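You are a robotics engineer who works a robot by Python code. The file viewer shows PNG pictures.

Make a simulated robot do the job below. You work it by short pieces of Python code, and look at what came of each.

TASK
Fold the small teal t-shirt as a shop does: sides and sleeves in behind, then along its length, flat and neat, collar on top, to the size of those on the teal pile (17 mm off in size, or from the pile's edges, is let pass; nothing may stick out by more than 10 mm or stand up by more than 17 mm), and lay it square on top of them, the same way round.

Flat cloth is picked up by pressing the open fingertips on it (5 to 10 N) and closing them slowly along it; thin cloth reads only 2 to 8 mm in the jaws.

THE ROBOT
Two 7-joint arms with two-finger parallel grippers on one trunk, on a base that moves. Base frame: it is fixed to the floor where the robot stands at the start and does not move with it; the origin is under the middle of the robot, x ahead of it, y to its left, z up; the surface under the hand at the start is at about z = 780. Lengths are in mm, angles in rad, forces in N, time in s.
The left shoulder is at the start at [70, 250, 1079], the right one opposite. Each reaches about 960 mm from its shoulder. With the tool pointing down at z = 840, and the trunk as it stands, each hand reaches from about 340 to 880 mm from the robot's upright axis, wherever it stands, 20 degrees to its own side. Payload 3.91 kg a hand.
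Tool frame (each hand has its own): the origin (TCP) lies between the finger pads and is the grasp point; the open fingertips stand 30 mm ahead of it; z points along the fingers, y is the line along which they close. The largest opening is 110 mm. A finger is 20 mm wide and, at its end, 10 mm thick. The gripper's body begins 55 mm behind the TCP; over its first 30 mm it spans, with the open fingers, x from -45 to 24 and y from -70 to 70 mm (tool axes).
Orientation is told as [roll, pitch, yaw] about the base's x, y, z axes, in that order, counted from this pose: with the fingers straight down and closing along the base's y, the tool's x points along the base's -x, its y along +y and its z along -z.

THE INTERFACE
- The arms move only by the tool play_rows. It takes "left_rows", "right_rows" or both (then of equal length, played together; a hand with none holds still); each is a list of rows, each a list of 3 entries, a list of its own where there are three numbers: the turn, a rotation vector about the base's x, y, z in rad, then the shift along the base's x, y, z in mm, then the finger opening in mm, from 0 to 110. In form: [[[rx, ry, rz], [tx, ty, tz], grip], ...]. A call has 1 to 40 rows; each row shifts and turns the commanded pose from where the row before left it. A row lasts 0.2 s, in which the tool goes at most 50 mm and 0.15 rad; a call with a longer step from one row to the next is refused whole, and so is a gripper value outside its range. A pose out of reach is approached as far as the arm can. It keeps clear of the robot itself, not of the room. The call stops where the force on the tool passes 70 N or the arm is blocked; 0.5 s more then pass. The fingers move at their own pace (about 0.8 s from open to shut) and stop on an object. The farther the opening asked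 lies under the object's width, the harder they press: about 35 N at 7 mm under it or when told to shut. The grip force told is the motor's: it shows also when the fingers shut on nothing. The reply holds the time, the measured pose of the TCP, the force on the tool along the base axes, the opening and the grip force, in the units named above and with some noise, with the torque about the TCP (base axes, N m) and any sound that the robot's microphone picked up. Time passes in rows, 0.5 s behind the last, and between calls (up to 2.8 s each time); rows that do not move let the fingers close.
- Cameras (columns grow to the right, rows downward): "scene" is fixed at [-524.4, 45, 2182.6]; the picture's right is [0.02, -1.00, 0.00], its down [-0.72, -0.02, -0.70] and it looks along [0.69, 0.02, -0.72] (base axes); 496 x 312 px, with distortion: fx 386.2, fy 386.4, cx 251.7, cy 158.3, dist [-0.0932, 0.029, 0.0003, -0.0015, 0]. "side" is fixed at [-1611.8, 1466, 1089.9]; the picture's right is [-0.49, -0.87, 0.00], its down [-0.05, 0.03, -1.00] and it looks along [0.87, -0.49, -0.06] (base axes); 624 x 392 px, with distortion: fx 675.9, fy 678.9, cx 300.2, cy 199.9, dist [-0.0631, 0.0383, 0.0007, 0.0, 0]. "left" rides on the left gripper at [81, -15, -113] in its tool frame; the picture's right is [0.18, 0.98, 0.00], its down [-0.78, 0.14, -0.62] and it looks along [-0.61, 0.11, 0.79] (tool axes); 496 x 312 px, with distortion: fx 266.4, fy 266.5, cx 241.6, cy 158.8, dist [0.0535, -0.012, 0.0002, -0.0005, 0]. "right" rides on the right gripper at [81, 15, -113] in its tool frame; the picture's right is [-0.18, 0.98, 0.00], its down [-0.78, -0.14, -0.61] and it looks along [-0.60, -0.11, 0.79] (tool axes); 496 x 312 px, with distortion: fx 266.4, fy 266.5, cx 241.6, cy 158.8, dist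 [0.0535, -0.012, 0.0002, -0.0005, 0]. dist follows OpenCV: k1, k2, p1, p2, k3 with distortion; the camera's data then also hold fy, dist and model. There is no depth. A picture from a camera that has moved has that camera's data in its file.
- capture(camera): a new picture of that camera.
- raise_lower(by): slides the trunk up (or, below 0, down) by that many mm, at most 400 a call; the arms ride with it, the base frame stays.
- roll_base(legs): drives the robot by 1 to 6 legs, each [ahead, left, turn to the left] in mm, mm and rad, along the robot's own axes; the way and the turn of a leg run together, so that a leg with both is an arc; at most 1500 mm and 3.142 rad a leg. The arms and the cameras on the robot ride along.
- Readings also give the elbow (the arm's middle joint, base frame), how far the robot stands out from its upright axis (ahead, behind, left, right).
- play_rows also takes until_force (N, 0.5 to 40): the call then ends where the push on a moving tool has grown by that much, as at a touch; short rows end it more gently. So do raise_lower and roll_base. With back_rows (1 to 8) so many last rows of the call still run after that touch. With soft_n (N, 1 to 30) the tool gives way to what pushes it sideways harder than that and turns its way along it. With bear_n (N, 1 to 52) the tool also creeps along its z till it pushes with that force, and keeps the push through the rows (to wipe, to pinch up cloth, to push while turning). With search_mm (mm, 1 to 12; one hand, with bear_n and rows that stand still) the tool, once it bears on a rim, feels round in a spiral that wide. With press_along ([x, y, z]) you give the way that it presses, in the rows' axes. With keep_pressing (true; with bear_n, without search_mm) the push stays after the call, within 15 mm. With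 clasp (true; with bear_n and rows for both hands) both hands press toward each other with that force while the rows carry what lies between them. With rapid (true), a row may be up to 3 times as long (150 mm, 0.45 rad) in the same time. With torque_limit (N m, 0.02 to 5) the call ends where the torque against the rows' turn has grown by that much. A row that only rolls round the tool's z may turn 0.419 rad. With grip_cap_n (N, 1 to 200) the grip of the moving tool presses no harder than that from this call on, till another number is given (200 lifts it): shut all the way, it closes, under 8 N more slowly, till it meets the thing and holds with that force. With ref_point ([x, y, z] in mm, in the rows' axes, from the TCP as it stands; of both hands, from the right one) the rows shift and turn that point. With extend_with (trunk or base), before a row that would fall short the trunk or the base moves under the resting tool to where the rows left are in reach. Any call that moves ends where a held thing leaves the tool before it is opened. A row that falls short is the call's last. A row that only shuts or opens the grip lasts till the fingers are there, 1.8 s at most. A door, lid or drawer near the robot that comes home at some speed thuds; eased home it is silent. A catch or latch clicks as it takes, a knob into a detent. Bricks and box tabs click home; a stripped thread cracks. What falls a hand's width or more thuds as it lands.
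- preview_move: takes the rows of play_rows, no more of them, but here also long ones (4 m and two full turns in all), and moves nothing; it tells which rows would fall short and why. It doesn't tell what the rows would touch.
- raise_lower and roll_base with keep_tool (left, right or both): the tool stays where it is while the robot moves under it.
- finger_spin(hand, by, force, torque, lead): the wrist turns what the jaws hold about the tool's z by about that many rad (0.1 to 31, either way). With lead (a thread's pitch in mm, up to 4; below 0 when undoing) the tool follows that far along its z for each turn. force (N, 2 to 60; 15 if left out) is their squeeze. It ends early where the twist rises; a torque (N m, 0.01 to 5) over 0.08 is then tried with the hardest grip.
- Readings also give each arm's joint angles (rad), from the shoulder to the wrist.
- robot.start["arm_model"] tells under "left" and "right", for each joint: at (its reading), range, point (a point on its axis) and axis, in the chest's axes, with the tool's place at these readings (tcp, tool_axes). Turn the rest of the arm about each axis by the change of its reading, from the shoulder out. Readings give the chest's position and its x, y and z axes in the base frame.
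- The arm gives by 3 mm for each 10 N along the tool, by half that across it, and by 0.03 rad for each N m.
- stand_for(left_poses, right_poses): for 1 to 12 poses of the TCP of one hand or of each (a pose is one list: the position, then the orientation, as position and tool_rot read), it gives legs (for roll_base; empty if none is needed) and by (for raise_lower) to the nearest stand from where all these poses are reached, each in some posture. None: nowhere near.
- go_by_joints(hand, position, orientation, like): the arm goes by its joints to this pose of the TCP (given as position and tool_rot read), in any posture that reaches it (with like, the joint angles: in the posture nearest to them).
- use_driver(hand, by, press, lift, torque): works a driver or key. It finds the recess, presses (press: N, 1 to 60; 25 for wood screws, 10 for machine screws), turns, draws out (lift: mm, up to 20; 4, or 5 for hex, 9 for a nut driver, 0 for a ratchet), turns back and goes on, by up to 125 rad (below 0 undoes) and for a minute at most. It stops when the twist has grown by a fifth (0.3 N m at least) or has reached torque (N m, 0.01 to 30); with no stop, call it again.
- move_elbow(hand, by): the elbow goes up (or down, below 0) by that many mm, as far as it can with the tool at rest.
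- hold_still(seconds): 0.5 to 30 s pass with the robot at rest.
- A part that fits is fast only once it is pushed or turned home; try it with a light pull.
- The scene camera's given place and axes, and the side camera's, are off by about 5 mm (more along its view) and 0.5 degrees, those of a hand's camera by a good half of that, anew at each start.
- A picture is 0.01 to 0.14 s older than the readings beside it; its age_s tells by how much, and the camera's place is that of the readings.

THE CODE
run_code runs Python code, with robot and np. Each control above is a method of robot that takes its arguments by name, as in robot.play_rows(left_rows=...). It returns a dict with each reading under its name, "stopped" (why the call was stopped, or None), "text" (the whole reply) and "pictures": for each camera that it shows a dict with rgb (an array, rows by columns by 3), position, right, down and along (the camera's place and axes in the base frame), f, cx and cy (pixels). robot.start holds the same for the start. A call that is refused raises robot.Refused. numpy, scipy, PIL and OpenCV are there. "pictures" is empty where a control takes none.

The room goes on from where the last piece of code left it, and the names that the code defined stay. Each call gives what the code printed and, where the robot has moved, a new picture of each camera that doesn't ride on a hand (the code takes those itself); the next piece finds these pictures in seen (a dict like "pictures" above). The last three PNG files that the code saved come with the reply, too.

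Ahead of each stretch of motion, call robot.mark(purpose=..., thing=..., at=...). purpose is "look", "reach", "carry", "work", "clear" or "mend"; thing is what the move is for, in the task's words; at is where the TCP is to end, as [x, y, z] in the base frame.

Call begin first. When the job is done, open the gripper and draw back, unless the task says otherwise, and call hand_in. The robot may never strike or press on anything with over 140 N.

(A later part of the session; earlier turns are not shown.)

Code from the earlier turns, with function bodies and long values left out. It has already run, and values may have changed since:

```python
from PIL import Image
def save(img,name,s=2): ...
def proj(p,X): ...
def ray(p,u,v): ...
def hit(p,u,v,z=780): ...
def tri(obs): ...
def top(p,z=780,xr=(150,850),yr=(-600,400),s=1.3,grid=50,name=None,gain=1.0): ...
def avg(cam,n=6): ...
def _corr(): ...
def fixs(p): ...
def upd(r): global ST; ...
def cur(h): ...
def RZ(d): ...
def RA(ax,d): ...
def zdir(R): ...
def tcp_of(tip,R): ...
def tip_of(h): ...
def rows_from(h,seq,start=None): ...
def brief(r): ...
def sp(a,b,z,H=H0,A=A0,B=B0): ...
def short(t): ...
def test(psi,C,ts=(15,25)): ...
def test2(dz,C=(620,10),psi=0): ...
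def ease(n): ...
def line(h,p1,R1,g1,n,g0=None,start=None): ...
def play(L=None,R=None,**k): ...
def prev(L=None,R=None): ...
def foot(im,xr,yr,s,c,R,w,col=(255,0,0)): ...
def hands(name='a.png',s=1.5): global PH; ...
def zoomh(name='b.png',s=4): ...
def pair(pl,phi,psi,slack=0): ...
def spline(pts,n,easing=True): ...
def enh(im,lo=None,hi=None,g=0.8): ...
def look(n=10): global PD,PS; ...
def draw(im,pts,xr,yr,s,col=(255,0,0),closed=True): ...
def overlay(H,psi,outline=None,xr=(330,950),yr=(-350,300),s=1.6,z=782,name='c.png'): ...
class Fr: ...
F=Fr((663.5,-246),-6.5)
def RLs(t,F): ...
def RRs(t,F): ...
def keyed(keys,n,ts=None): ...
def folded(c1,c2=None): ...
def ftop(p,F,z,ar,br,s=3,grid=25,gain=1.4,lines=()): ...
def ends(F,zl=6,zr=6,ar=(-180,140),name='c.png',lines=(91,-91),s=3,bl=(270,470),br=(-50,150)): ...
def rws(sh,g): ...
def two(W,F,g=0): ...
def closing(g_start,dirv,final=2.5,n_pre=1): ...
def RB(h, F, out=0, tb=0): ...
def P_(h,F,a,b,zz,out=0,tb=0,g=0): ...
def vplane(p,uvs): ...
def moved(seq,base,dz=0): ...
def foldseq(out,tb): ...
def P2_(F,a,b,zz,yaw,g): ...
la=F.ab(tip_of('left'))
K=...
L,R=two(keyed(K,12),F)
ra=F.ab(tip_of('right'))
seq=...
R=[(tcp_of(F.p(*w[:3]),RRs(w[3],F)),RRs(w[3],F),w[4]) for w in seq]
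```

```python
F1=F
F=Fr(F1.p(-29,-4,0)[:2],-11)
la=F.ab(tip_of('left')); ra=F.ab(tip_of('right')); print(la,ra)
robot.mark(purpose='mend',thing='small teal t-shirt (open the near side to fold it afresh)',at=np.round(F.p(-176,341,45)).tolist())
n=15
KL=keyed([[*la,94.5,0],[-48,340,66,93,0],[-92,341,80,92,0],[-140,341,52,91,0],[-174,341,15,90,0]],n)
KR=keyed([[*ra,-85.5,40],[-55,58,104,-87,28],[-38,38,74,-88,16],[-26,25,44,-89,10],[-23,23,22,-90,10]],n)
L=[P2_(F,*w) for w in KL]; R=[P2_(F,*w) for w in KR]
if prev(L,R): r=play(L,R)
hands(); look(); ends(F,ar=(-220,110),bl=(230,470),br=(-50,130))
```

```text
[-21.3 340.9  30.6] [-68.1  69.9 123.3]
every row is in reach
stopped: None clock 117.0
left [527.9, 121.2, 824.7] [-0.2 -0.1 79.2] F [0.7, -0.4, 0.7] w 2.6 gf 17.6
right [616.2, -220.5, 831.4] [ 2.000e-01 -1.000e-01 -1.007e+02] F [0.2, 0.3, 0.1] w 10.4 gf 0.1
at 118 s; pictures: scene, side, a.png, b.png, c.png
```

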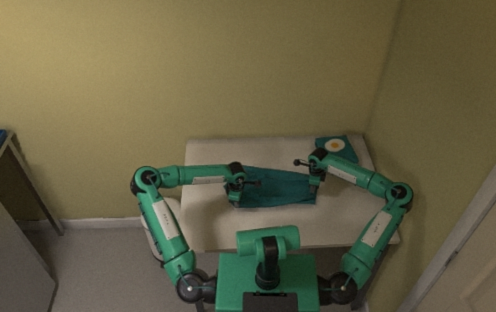

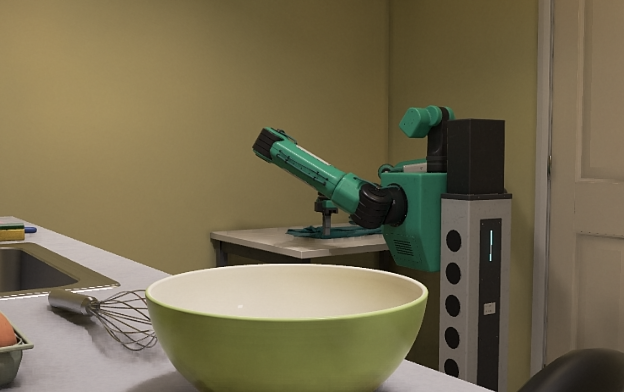

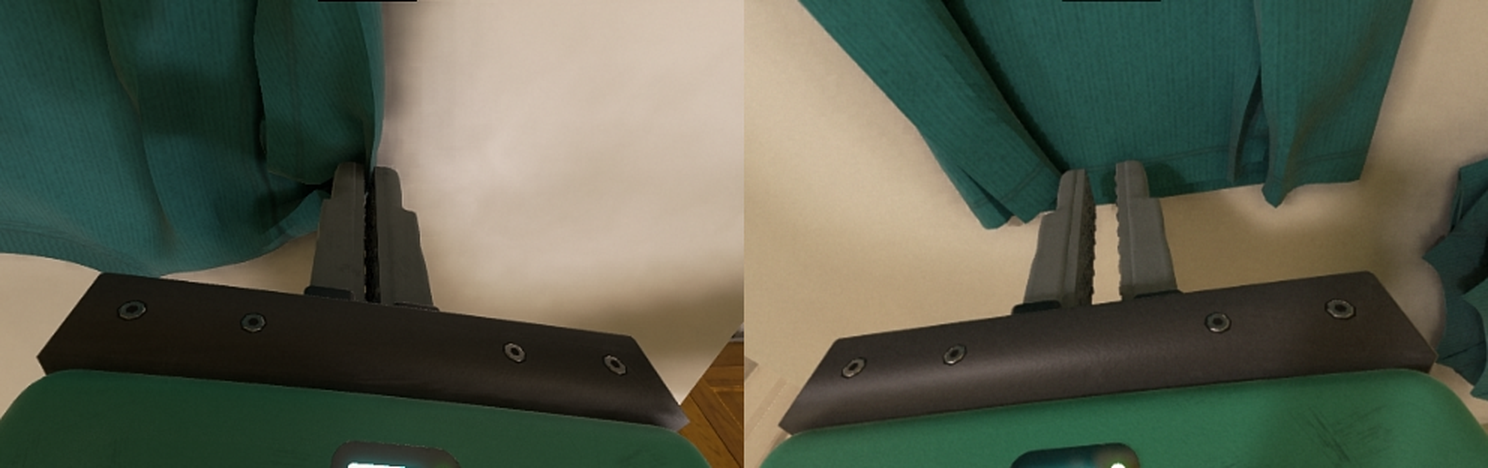

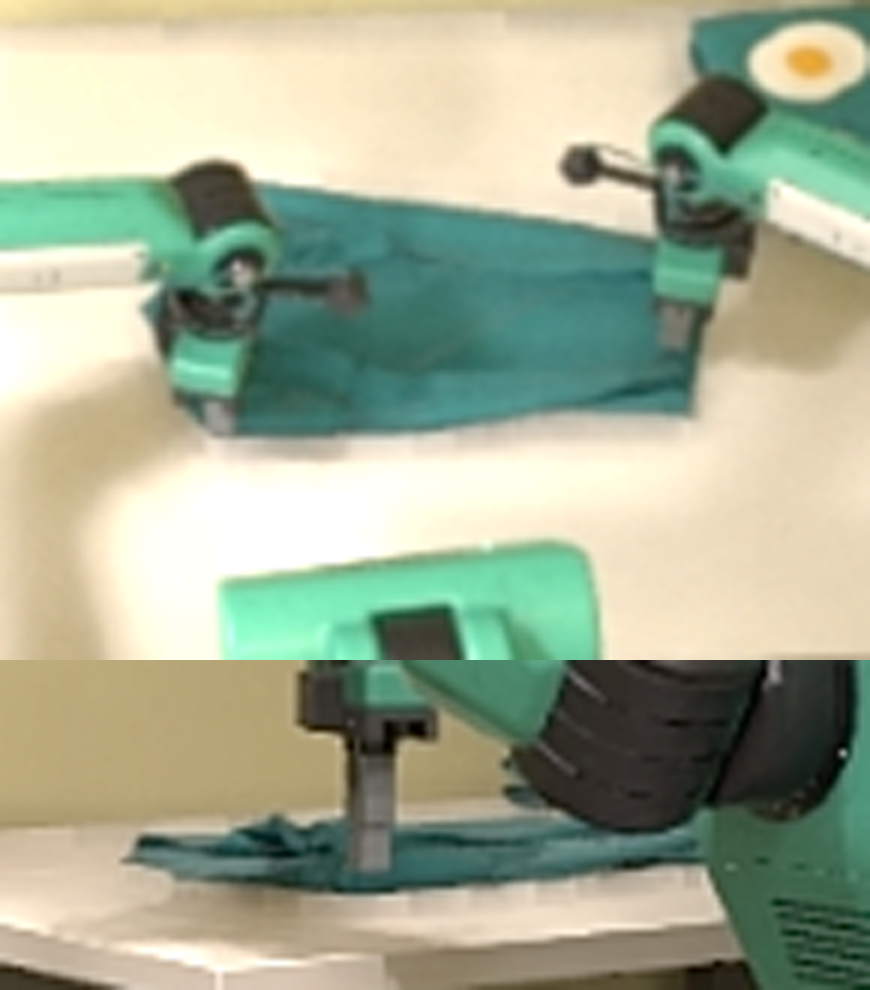

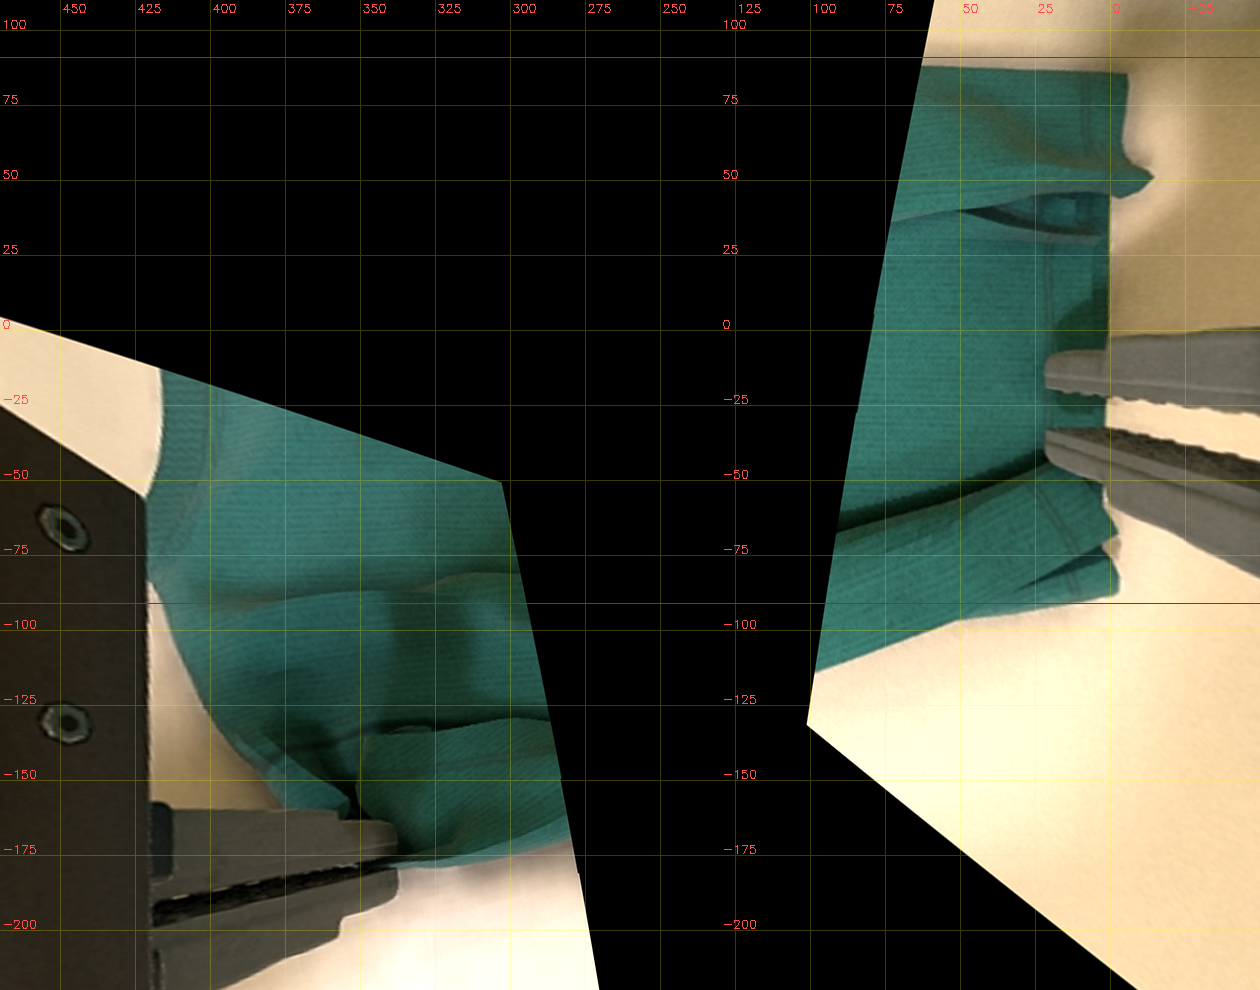

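```python
robot.mark(purpose='mend',thing='small teal t-shirt (unroll the near sleeve and hem corner)',at=np.round(F.p(-162,314,32)).tolist())
KL=[[-174,341,15,90,14],[-174,341,22,90,14],[-172,339,40,90,14],[-152,330,46,90,12],[-126,320,40,90,12],[-114,315,24,90,12],[-112,314,9,90,12]]
KR=[[-23,23,22,-90,12]]*3+[[-23,22,19,-90,12],[-24,21,15,-90,12],[-24,20,10,-90,12],[-24,20,6,-90,12]]
r=play([P2_(F,*w) for w in KL],[P2_(F,*w) for w in KR])
gs=[12,12,12,12]+list(np.linspace(12,108,13)[1:])
Lr=[];Rr=[];g0=12
for g in gs:
    Lr.append(rws(-F.A*(g-g0)/2,float(g))); Rr.append(rws(-F.A*(g-g0)/2,float(g))); g0=g
r=upd(robot.play_rows(left_rows=Lr,right_rows=Rr,bear_n=4)); brief(r)
print(F.ab(tip_of('left')),F.ab(tip_of('right')))
hands(); look(); ends(F,ar=(-280,60),bl=(230,470),br=(-50,130),zl=3,zr=3,s=2.8)
```

```text
stopped: None clock 120.0
left [584.4, 82.4, 819.1] [ 0.2  0.1 79.2] F [0.2, 0.2, 0.3] w 10.4 gf 0.0
right [613.7, -222.2, 815.7] [ 1.000e-01  0.000e+00 -1.012e+02] F [0.4, 0.3, 0.1] w 10.4 gf 0.0
stopped: None clock 123.7
left [537.7, 91.9, 813.1] [ 0.3  0.  79.1] F [1.3, -0.2, 3.3] w 108.0 gf 0.0
right [568.1, -212.7, 810.4] [   0.3    0.  -101.3] F [2.1, 0.4, 4.2] w 108.0 gf 0.1
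[-159.5  314.     3.1] [-71.3  20.7   0.4]
at 124 s; pictures: scene, side, a.png, b.png, c.png
```

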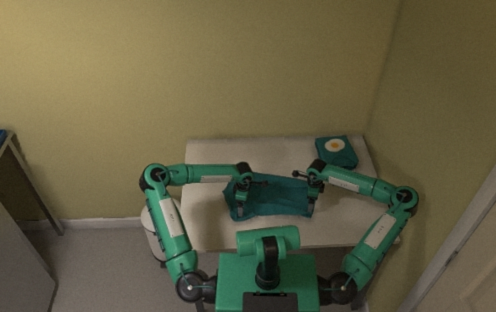

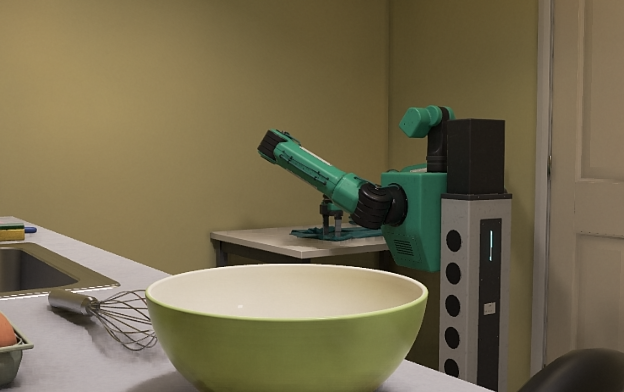

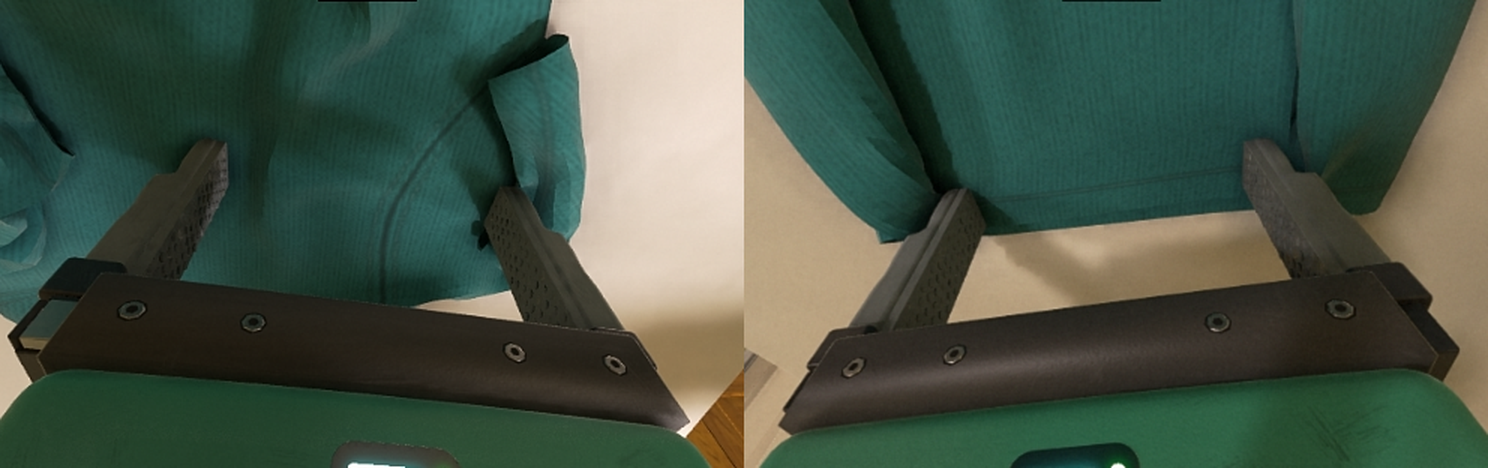

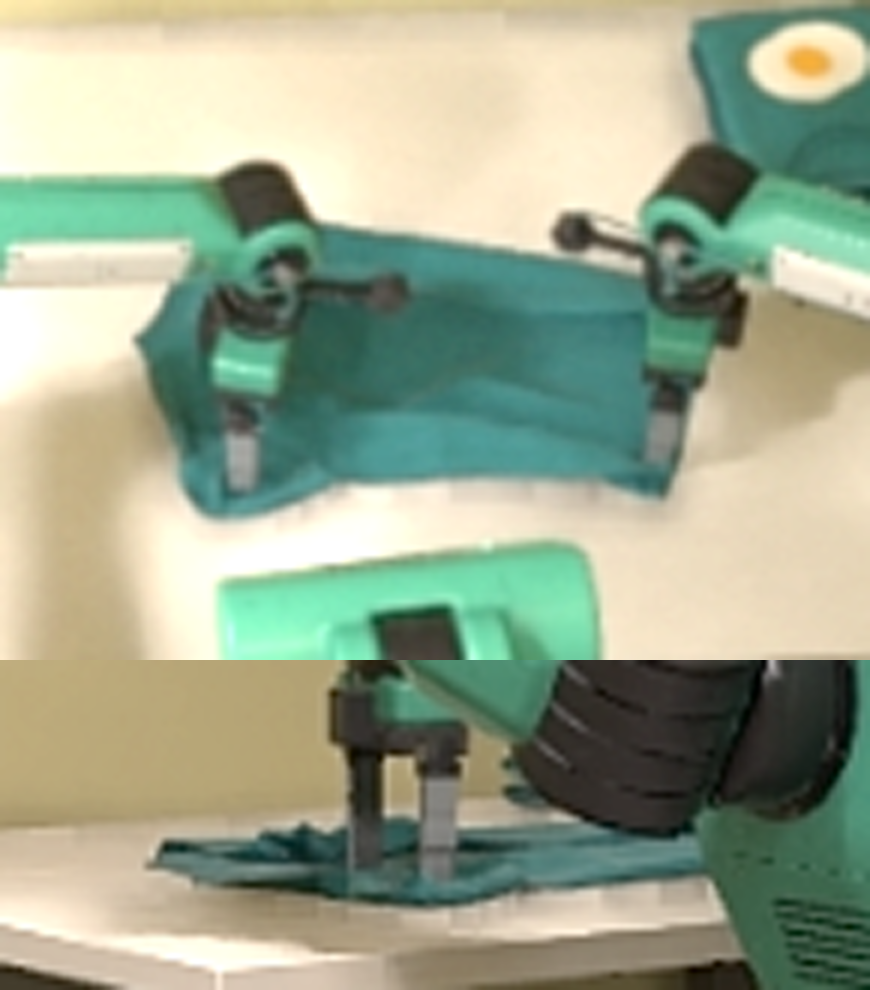

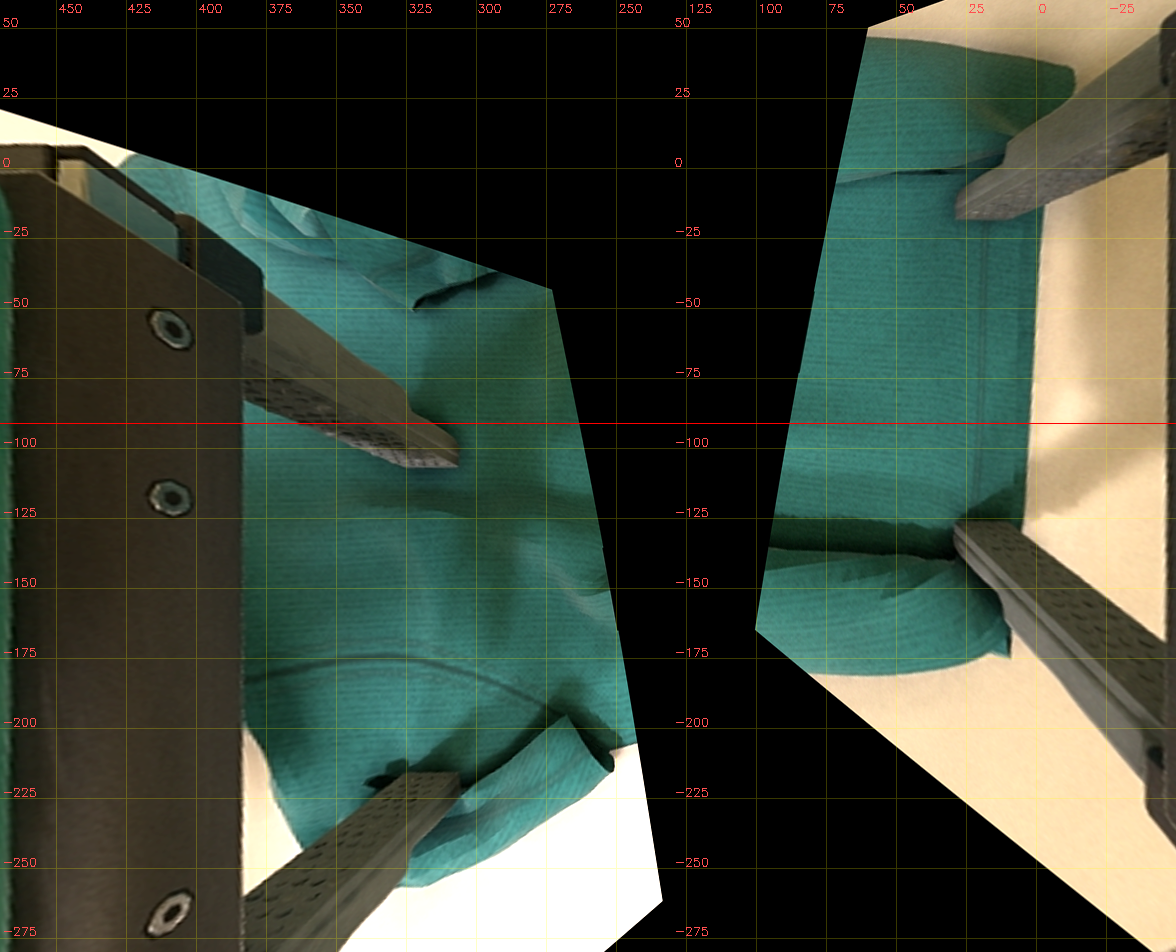

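```python
robot.mark(purpose='mend',thing='small teal t-shirt (take the near sleeve and hem corner by their edges)',at=np.round(F.p(-276,322,35)).tolist())
la=F.ab(tip_of('left')); ra=F.ab(tip_of('right'))
KL=keyed([[*la,90,108],[-161,315,26,90,108],[-192,319,44,90,92],[-228,322,40,90,80],[-238,322,24,90,80],[-238,322,6,90,80]],11)
KR=keyed([[*ra,-90,108],[-73,21,24,-90,108],[-108,22,42,-90,92],[-148,23,38,-90,80],[-159,23,22,-90,80],[-159,23,3.5,-90,80]],11)
r=play([P2_(F,*w) for w in KL],[P2_(F,*w) for w in KR])
hands(); ends(F,ar=(-320,-20),bl=(230,430),br=(-50,130),zl=6,zr=6,s=3,lines=())
```

```text
stopped: None clock 126.4
left [462.1, 115.4, 814.4] [ 0.1  0.  79.2] F [0.2, 0.2, 0.5] w 80.3 gf 0.1
right [481.4, -193.1, 811.6] [-3.000e-01 -1.000e-01 -1.009e+02] F [0.2, 0.1, 0.1] w 81.0 gf 0.0
at 126 s; pictures: scene, side, a.png, c.png
```

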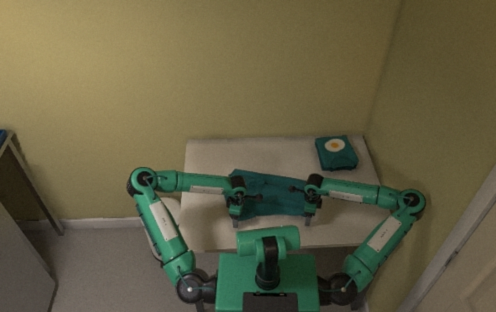

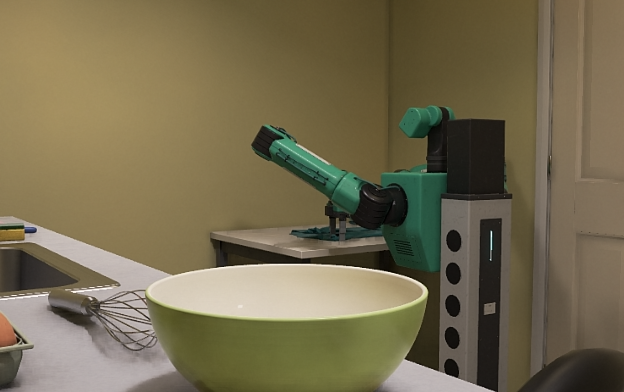

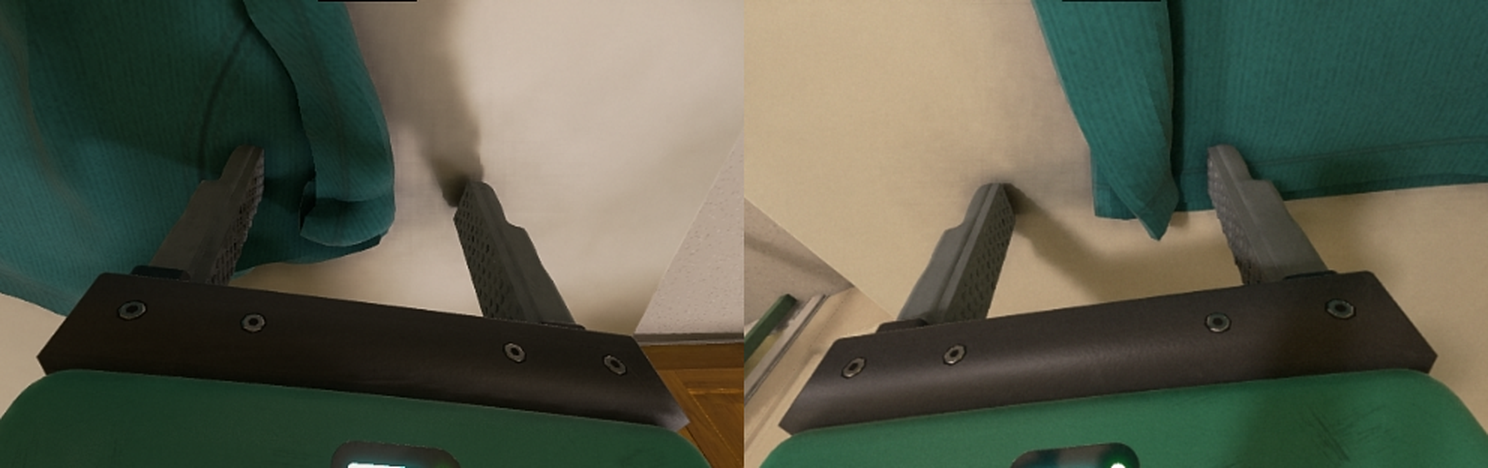

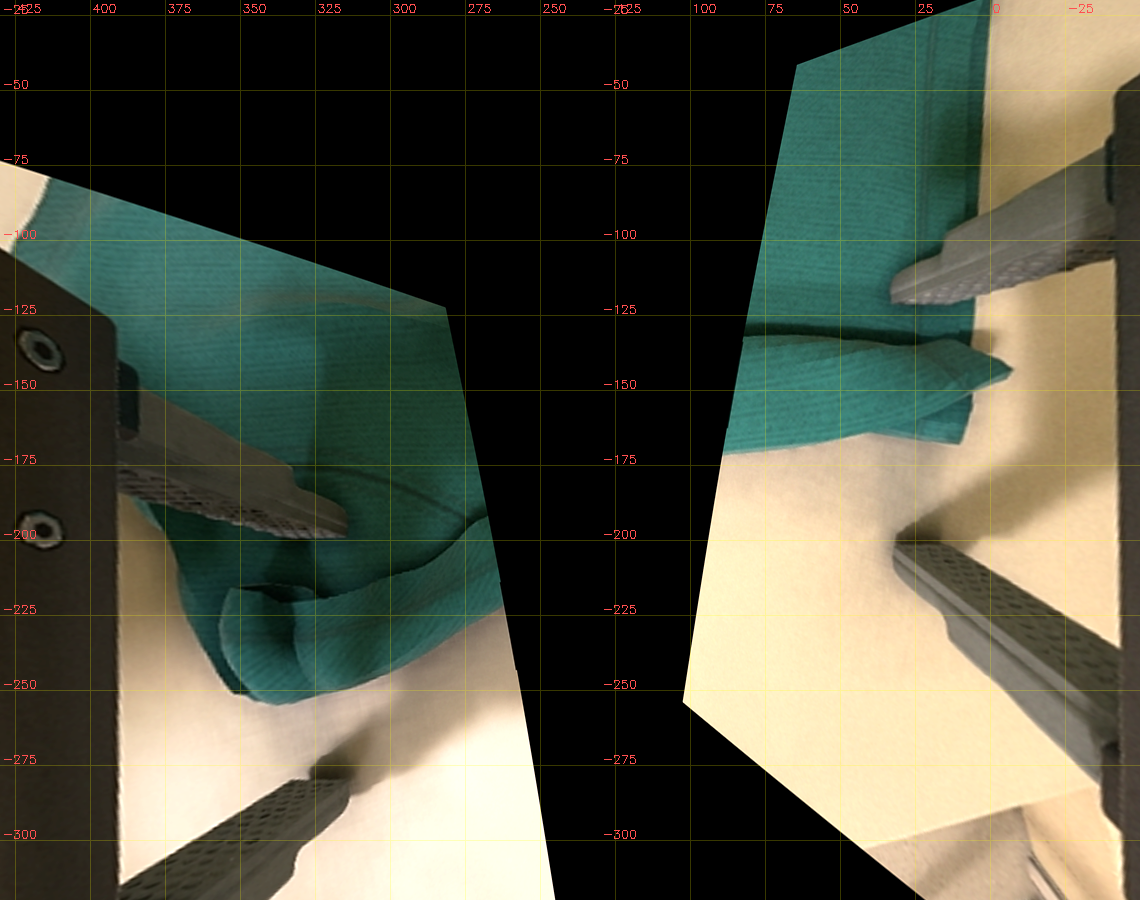

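```python
la=F.ab(tip_of('left')); ra=F.ab(tip_of('right')); print(la,ra)
gs=np.linspace(80,32,9)[1:]
L=[P2_(F,la[0]-(80-g)/2,322+(80-g)/12,5.5,90,g) for g in gs]; R=[P2_(F,ra[0]-(80-g)/2,23,2.8,-90,g) for g in gs]
r=play(L,R)
hands(); ends(F,ar=(-320,-20),bl=(230,430),br=(-50,130),zl=6,zr=6,s=3,lines=())
```

```text
[-238.1  322.6    4.4] [-160.4   23.4    1.6]
stopped: None clock 128.5
left [439.2, 123.5, 816.2] [-0.1  0.3 78.8] F [0.1, -0.1, 0.0] w 31.8 gf 0.0
right [457.7, -189.3, 812.8] [ 1.000e-01  1.000e-01 -1.009e+02] F [0.3, 0.2, 0.1] w 32.6 gf 0.0
at 129 s; pictures: scene, side, a.png, c.png
```

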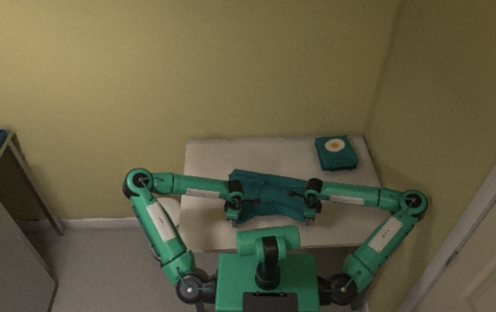

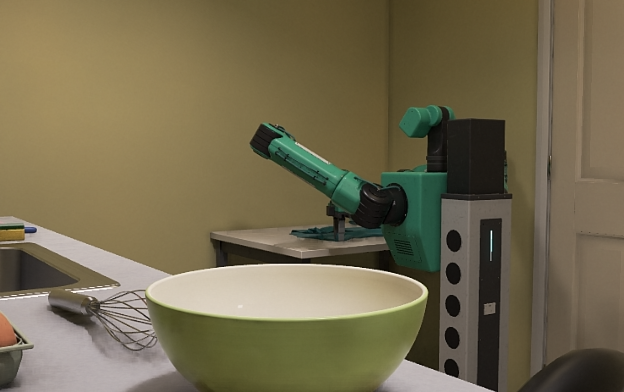

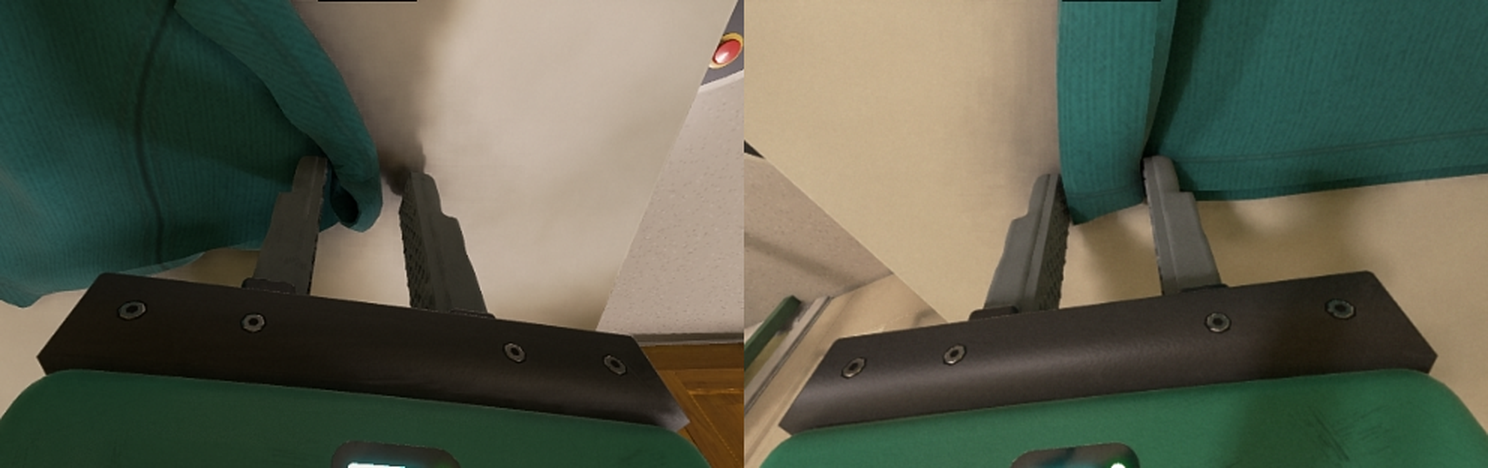

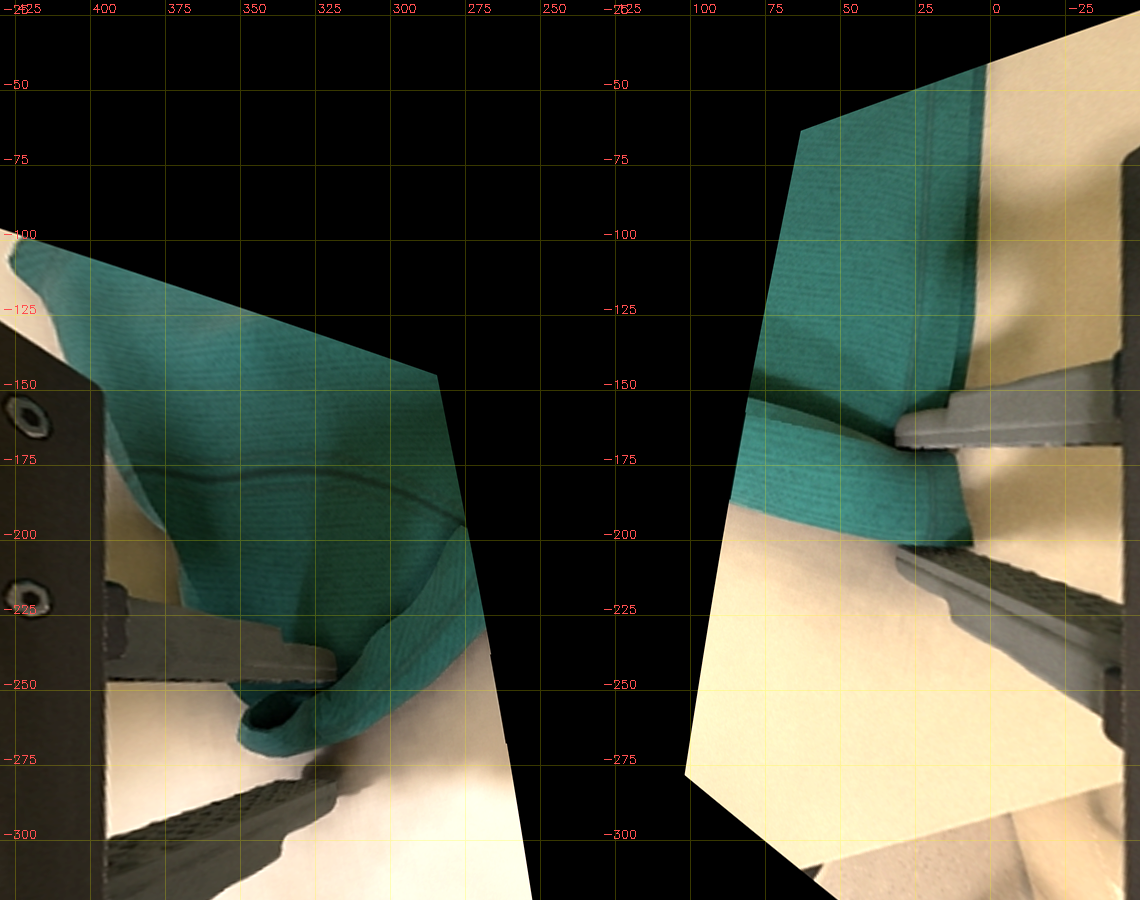

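```python
def sview(F,ar=(-300,130),br=(-80,490),s=2,z=5,name='c.png',lines=(),n=14,hi=150):
    global PS
    PS=avg('scene',n); q=fixs(PS); q['rgb']=enh(PS['rgb'],hi=hi); Image.fromarray(ftop(q,F,z,ar,br,s,gain=1,lines=lines)).save(name)
sview(F)
pr=avg('right',6); save(enh(pr['rgb'][0:200,160:360],hi=150),'a.png',5)
```

```text
at 129 s; pictures: c.png, a.png
```

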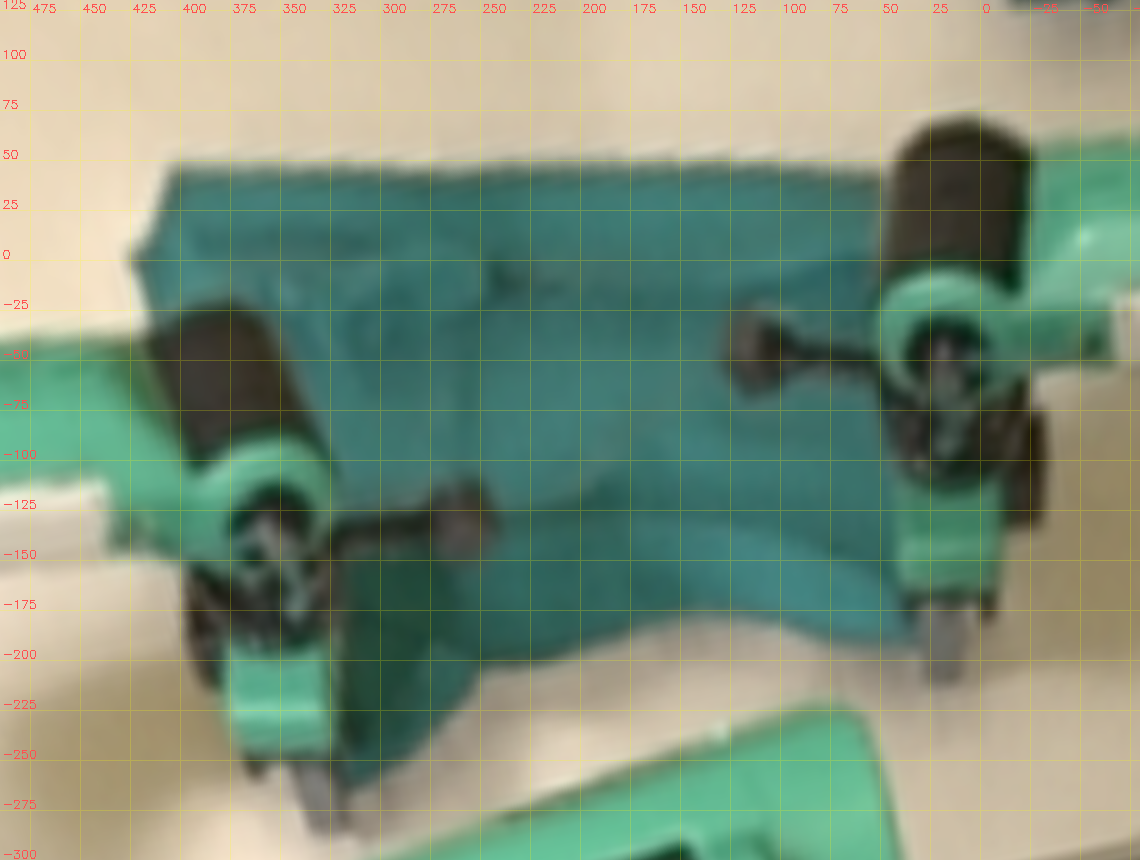

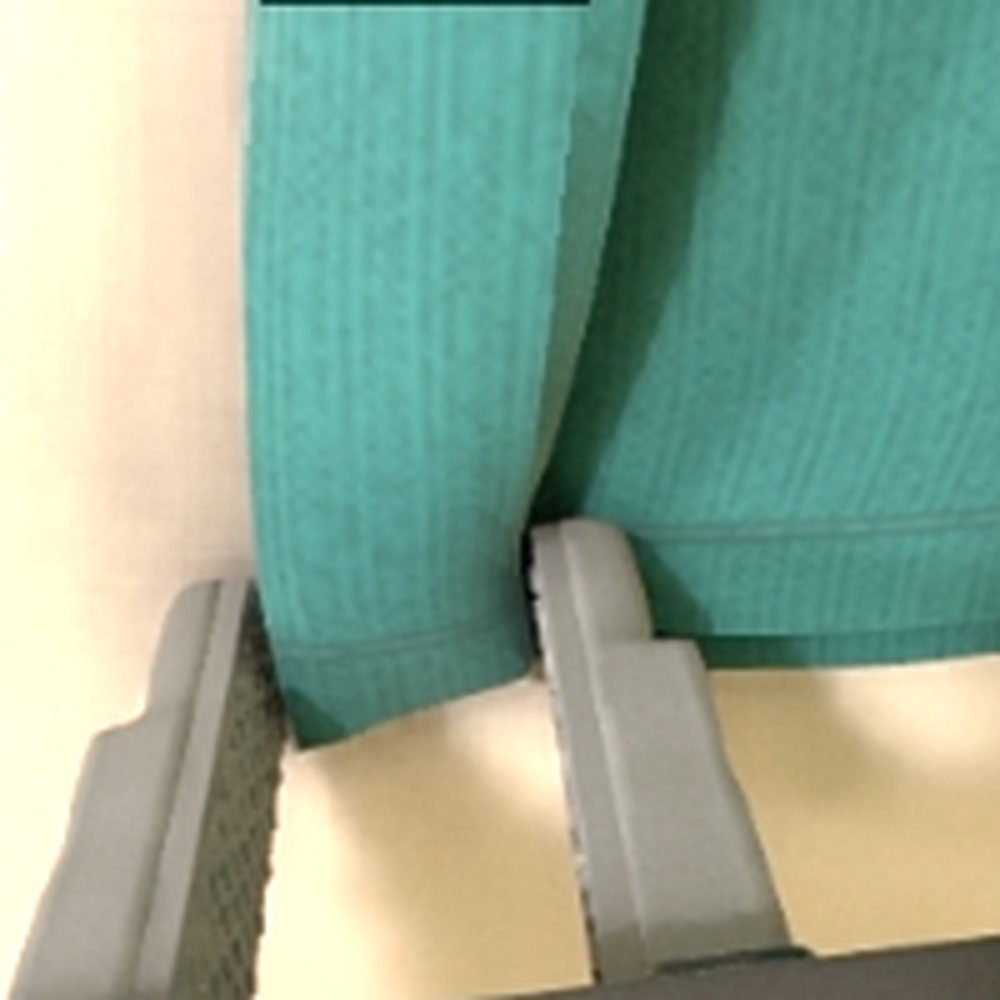

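```python
la=F.ab(tip_of('left')); ra=F.ab(tip_of('right')); print(la,ra)
arc=[(-3,5),(-8,11),(-14,16),(-21,19),(-28,19),(-32,14),(-33,7),(-33,2)]
L=[P2_(F,la[0]+d*0.82,327,5.5+h*0.7,90,32) for d,h in arc]; R=[P2_(F,ra[0]+d,24,2.8+h,-90,32) for d,h in arc]
r=play(L,R)
hands(); zoomh(); ends(F,ar=(-330,-60),bl=(230,430),br=(-50,130),zl=6,zr=6,s=3,lines=())
```

```text
[-262.   326.     6.2] [-184.2   22.7    2.8]
stopped: None clock 130.6
left [413.2, 129.3, 815.7] [ 0.  -0.2 78.8] F [0.0, -0.2, 0.4] w 31.8 gf 0.1
right [425.3, -181.5, 814.8] [ 1.000e-01  1.000e-01 -1.009e+02] F [0.2, 0.2, 0.1] w 32.6 gf 0.0
at 131 s; pictures: scene, side, a.png, b.png, c.png
```

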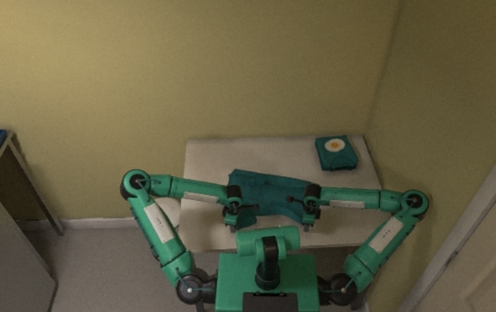

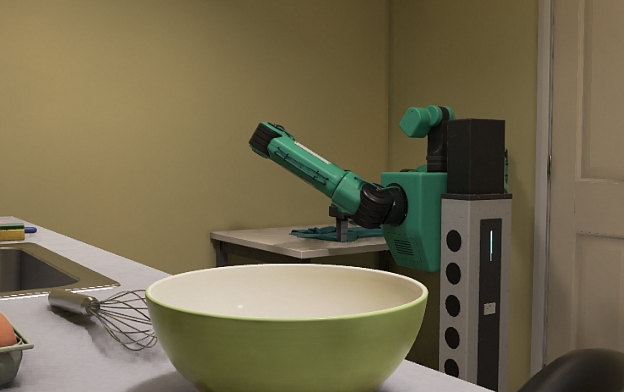

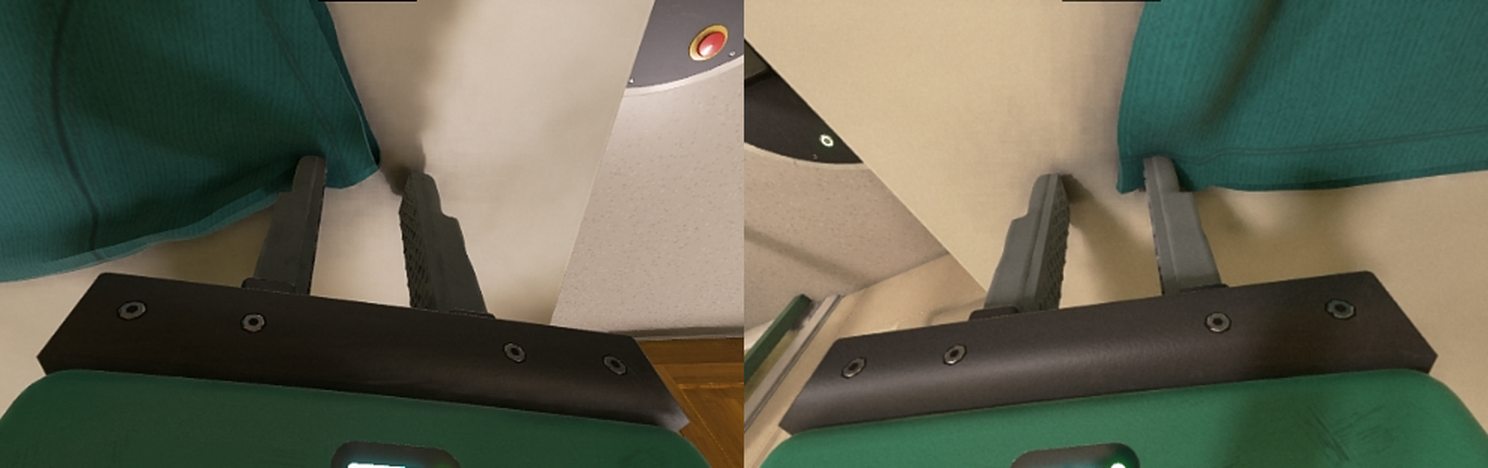

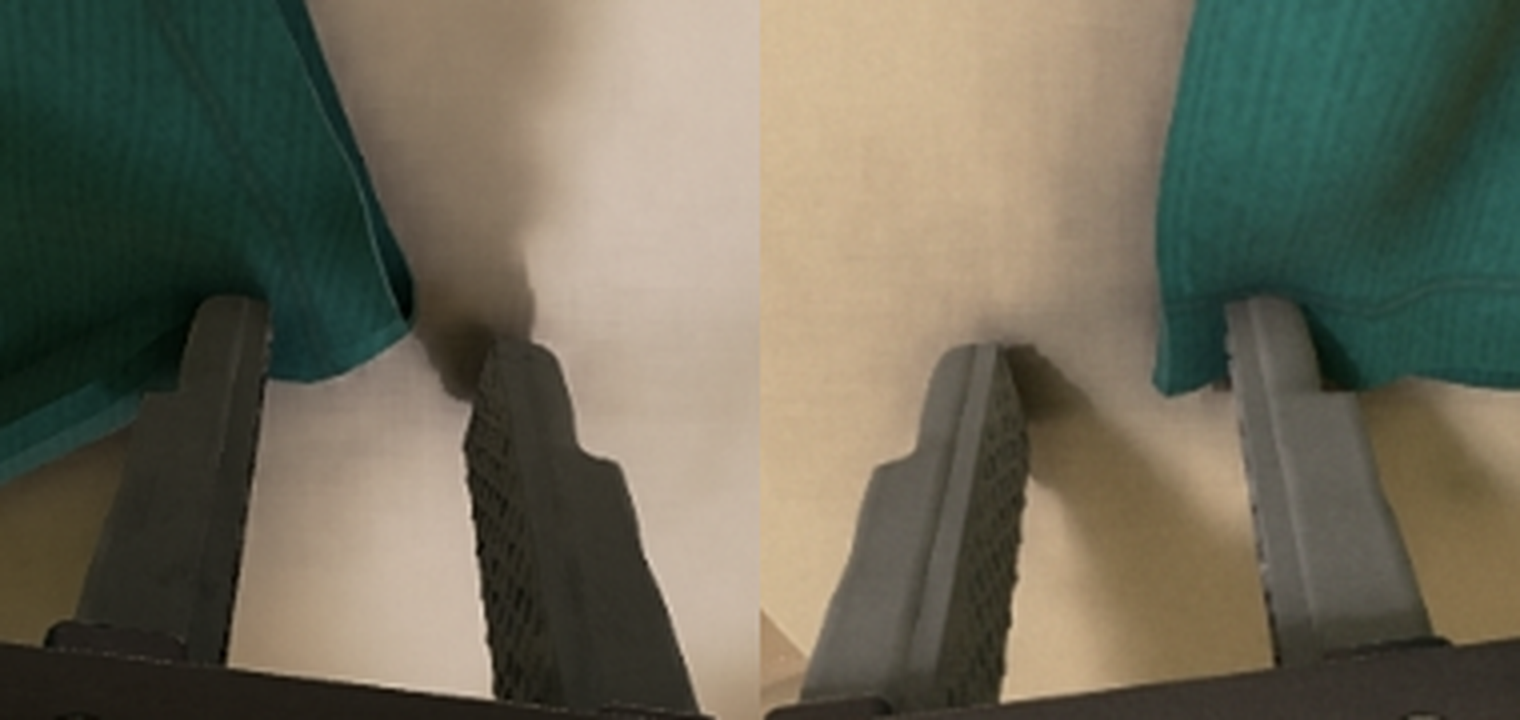

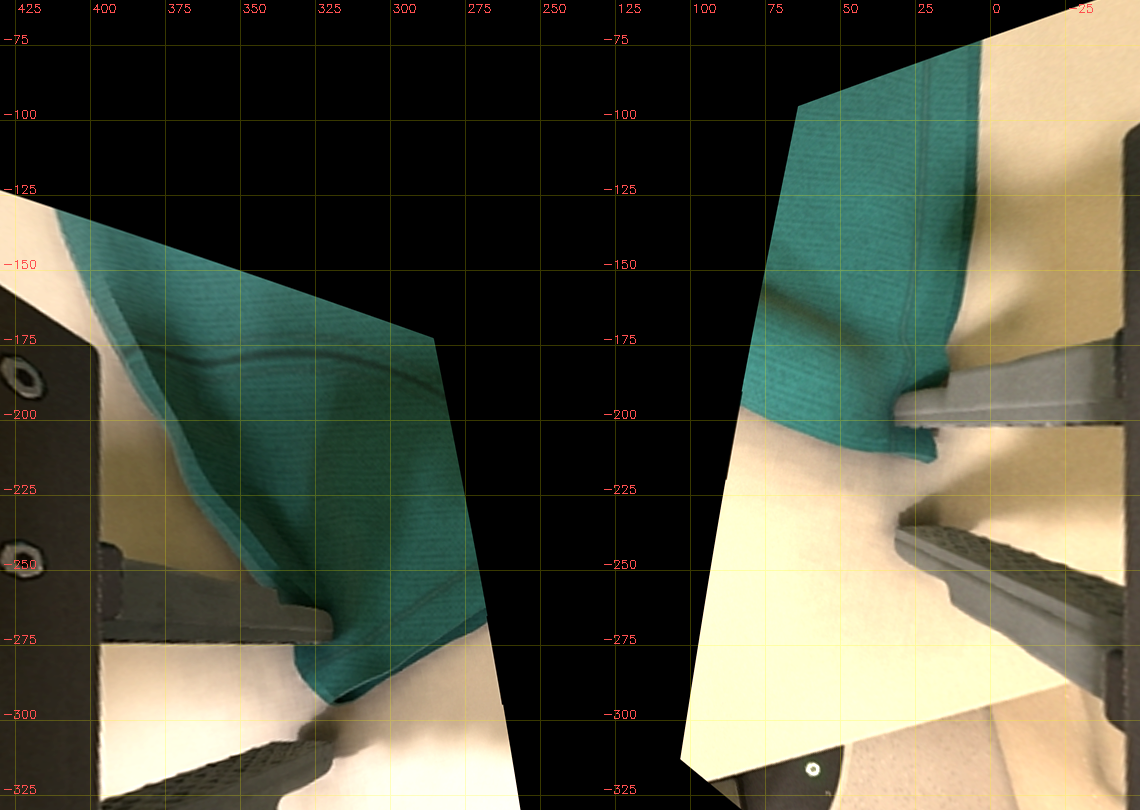

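```python
robot.mark(purpose='mend',thing='small teal t-shirt (lay out the bunched far sleeve)',at=np.round(F.p(8,320,45)).tolist())
la=F.ab(tip_of('left'))
KL=keyed([[*la,90,32],[-280,327,40,90,30],[-200,324,78,90,18],[-80,321,78,90,6],[0,320,62,90,0]],14)
r=play([P2_(F,*w) for w in KL],None)
pl=avg('left',8); PD=avg('side',20)
save(enh(pl['rgb'][0:220,130:430],hi=150),'a.png',4.5)
Image.fromarray(ftop(pl,F,15,(-150,70),(230,450),4.5)).save('b.png')
save(enh(PD['rgb'][212:246,278:378],hi=170),'c.png',12)
```

```text
stopped: None clock 134.0
left [694.9, 66.6, 872.5] [-0.1  0.1 79.2] F [-0.1, 0.1, 0.3] w 0.0 gf 27.8
right [425.2, -181.8, 815.0] [ 1.000e-01  1.000e-01 -1.009e+02] F [0.1, 0.2, 0.0] w 32.6 gf 0.0
at 134 s; pictures: scene, side, a.png, b.png, c.png
```

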